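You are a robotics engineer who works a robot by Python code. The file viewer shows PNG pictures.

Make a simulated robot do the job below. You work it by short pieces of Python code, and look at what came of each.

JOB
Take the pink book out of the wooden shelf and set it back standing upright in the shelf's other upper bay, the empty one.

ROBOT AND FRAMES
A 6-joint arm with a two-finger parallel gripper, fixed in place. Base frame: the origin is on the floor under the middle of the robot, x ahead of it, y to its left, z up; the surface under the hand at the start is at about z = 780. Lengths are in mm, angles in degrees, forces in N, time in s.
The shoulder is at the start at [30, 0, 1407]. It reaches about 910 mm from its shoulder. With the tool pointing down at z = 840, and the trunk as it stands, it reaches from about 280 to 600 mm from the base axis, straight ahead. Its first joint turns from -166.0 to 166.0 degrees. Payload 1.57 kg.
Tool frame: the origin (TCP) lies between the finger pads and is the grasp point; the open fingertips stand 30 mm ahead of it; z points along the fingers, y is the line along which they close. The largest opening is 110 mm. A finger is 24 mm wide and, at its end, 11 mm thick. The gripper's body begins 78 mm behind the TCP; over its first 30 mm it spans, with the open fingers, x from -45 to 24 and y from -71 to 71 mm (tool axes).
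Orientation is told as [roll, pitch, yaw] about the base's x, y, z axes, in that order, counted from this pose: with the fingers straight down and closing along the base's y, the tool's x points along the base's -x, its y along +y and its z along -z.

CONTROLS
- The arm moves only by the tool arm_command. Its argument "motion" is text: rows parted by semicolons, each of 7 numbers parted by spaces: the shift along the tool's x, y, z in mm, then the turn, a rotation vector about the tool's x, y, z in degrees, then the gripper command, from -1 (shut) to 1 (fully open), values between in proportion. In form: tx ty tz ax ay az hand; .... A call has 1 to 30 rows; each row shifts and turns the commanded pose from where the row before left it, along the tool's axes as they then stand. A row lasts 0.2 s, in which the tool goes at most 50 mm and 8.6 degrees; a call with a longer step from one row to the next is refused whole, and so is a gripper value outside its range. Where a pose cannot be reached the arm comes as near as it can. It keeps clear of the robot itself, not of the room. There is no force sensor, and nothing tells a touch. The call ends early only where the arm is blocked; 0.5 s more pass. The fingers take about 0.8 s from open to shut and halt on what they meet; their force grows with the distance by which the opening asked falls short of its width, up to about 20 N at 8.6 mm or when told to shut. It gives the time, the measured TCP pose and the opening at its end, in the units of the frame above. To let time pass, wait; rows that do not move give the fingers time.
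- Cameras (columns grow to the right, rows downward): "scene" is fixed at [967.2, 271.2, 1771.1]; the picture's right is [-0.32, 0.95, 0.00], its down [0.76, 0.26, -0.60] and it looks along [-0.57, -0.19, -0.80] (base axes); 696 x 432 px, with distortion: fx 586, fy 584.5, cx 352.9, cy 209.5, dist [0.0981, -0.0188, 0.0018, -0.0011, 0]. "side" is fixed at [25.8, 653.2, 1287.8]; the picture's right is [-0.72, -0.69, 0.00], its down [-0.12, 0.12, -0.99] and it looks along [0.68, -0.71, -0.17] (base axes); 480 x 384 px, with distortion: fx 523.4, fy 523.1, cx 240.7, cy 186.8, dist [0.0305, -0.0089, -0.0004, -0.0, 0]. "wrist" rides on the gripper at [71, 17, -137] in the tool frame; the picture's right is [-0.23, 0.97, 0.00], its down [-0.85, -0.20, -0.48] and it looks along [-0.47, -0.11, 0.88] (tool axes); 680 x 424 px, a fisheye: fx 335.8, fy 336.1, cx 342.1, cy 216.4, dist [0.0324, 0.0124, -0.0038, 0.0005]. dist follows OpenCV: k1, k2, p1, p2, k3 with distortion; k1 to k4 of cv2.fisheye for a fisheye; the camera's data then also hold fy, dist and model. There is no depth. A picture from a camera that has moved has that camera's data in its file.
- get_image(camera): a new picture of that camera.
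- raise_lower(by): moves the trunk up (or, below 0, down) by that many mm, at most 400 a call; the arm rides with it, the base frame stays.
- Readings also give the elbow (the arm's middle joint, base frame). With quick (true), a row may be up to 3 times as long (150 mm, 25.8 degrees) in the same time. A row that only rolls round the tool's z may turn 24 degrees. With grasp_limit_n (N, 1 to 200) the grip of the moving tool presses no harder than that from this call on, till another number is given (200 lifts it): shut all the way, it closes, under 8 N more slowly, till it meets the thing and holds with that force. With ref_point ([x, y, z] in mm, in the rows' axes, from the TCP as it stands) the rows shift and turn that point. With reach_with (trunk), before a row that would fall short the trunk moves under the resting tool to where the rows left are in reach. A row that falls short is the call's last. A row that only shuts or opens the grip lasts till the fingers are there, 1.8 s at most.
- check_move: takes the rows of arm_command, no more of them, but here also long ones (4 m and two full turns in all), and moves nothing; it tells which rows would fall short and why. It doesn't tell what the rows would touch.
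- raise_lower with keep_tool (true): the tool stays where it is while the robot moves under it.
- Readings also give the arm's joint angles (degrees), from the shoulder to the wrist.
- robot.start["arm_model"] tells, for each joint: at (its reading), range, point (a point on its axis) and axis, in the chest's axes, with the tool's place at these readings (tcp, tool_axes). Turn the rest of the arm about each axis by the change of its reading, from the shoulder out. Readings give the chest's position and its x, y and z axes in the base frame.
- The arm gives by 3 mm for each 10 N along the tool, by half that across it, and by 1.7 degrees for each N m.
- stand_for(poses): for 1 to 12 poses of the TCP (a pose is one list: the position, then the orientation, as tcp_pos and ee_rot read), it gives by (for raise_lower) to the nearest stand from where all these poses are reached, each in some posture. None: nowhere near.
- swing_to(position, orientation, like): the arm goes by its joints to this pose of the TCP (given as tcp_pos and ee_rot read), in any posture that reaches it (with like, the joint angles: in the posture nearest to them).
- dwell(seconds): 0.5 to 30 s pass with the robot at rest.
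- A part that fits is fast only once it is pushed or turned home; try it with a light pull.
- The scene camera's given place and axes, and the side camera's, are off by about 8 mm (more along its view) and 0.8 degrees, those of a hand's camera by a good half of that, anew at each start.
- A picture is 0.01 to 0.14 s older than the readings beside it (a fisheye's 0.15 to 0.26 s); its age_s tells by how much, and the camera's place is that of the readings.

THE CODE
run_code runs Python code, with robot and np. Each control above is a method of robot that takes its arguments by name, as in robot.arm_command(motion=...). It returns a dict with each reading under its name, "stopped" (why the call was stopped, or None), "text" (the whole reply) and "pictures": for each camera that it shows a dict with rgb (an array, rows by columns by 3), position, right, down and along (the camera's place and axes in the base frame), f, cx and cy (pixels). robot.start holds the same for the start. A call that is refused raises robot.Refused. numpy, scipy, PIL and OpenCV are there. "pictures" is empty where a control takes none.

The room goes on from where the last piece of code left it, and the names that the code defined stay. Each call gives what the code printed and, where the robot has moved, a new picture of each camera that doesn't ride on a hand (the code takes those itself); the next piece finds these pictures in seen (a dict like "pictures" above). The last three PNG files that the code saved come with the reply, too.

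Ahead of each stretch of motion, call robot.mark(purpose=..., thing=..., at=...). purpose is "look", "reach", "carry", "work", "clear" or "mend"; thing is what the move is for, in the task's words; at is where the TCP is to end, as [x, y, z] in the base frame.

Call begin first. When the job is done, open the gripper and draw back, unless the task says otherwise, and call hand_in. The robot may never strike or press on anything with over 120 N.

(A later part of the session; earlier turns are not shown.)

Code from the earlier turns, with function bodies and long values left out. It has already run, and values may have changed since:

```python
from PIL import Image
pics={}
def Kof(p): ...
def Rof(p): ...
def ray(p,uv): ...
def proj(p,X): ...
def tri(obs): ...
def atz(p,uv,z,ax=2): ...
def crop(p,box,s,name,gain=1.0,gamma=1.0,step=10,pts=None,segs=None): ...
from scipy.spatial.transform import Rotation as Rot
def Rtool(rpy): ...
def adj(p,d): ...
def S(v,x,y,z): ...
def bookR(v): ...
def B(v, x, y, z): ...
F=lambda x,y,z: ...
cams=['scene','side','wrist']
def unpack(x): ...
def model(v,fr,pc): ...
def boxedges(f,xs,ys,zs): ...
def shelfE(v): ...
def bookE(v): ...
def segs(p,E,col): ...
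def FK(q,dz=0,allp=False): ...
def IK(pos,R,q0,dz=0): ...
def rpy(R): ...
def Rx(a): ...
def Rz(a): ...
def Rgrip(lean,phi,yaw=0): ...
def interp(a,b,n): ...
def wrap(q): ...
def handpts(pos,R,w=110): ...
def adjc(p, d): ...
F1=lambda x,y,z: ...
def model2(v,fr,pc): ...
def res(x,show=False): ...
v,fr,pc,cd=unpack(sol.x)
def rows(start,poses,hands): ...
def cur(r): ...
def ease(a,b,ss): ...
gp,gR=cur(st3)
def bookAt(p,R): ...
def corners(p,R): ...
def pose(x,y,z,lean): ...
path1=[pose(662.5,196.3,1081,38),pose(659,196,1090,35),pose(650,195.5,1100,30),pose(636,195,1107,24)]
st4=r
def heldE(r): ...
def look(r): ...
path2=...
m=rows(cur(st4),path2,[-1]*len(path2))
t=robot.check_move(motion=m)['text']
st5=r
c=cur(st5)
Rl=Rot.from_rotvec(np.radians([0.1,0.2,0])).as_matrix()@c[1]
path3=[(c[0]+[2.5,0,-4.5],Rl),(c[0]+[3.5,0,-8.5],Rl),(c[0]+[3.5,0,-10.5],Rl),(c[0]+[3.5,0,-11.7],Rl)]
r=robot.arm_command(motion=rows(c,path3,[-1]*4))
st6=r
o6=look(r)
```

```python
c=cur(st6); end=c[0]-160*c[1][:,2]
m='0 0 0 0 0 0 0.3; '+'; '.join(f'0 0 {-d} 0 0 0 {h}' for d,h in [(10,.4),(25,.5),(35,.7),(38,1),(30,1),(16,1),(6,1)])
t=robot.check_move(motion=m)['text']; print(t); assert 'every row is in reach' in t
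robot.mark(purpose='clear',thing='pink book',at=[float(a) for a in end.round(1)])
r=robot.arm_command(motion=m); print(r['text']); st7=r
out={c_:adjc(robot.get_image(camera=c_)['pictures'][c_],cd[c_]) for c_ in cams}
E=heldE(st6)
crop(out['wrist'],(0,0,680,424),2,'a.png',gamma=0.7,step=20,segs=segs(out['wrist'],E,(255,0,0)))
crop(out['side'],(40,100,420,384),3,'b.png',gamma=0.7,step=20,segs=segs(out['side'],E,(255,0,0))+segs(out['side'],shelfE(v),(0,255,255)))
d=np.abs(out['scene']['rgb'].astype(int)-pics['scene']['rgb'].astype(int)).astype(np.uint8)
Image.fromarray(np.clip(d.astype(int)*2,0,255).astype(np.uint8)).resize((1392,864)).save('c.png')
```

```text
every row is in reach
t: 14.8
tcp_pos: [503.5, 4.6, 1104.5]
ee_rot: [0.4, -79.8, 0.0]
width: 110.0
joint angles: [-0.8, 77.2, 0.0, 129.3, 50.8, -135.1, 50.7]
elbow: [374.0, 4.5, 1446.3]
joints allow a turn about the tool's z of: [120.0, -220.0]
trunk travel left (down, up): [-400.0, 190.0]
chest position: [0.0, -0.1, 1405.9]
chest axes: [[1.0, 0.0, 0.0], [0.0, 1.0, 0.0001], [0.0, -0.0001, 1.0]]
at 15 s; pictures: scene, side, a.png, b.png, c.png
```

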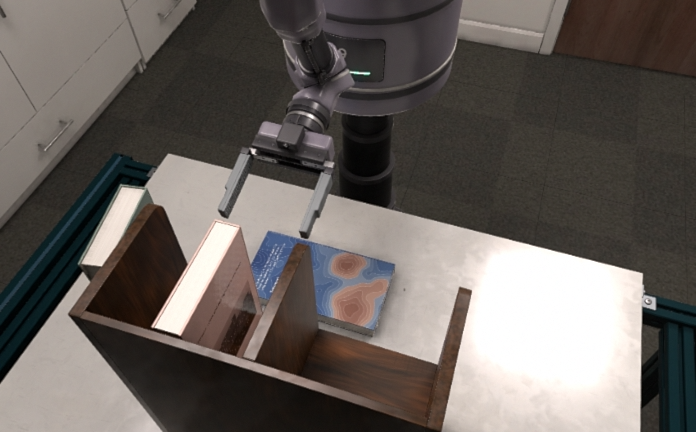

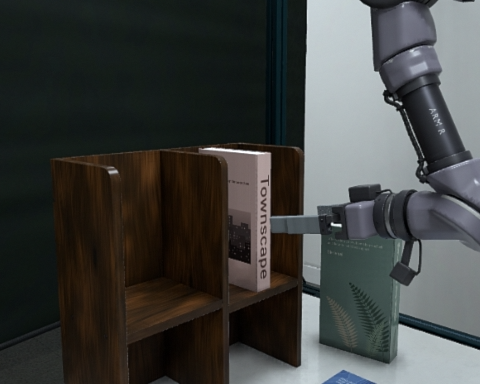

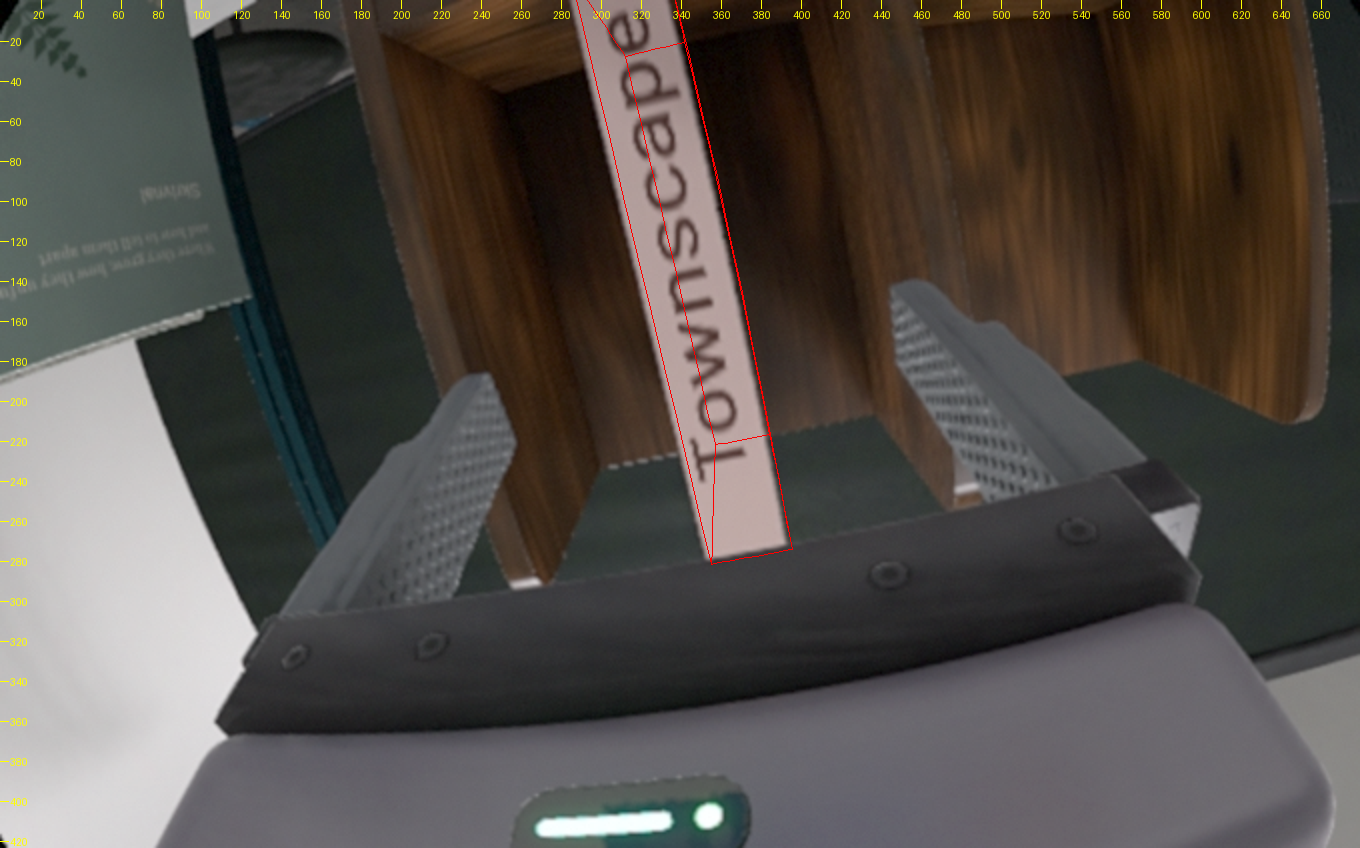

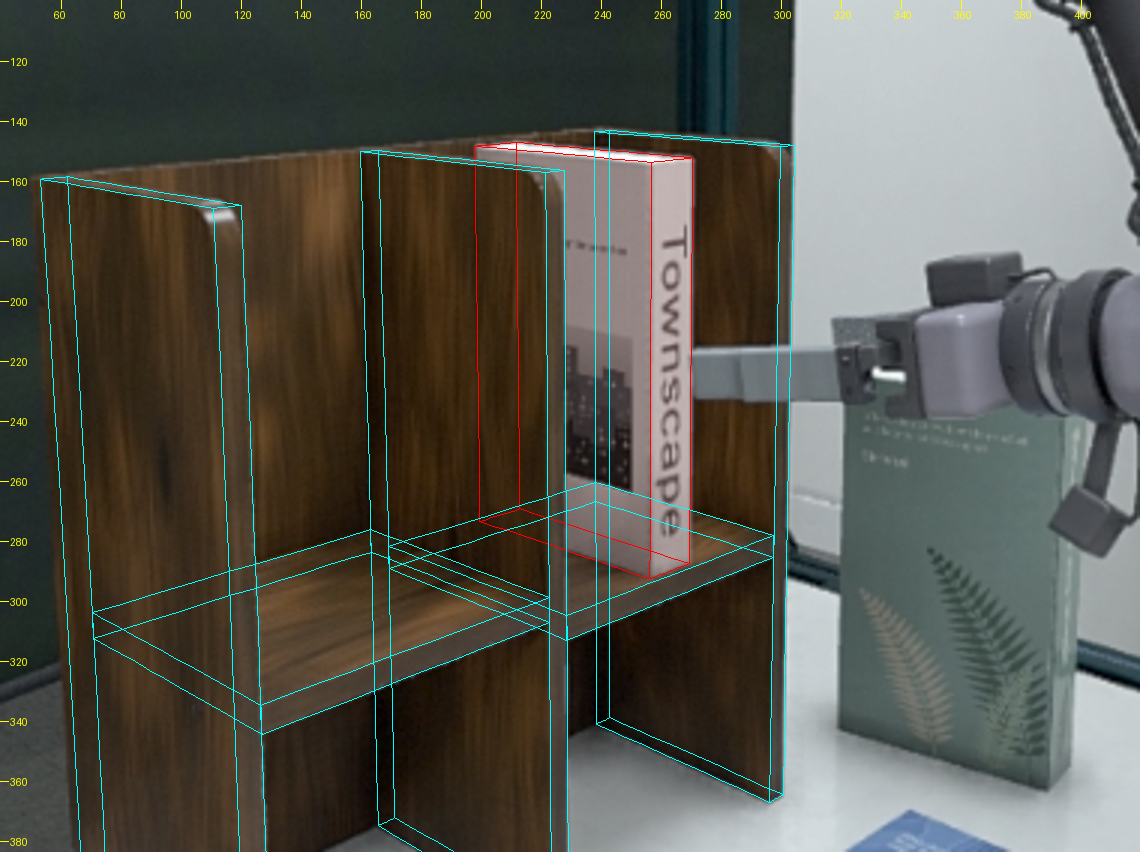

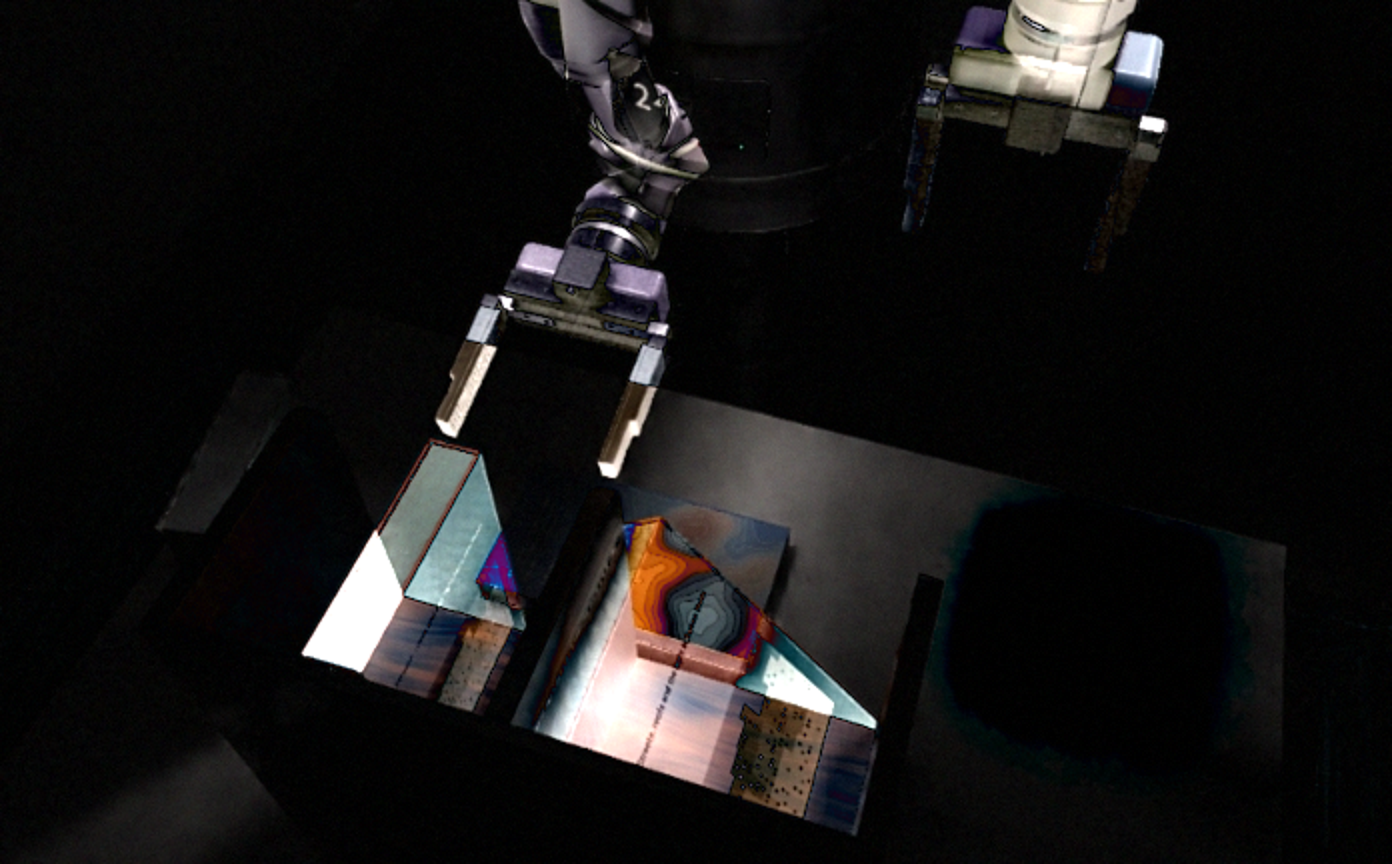

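Request:
hand_in()

```text
Handed in.
```

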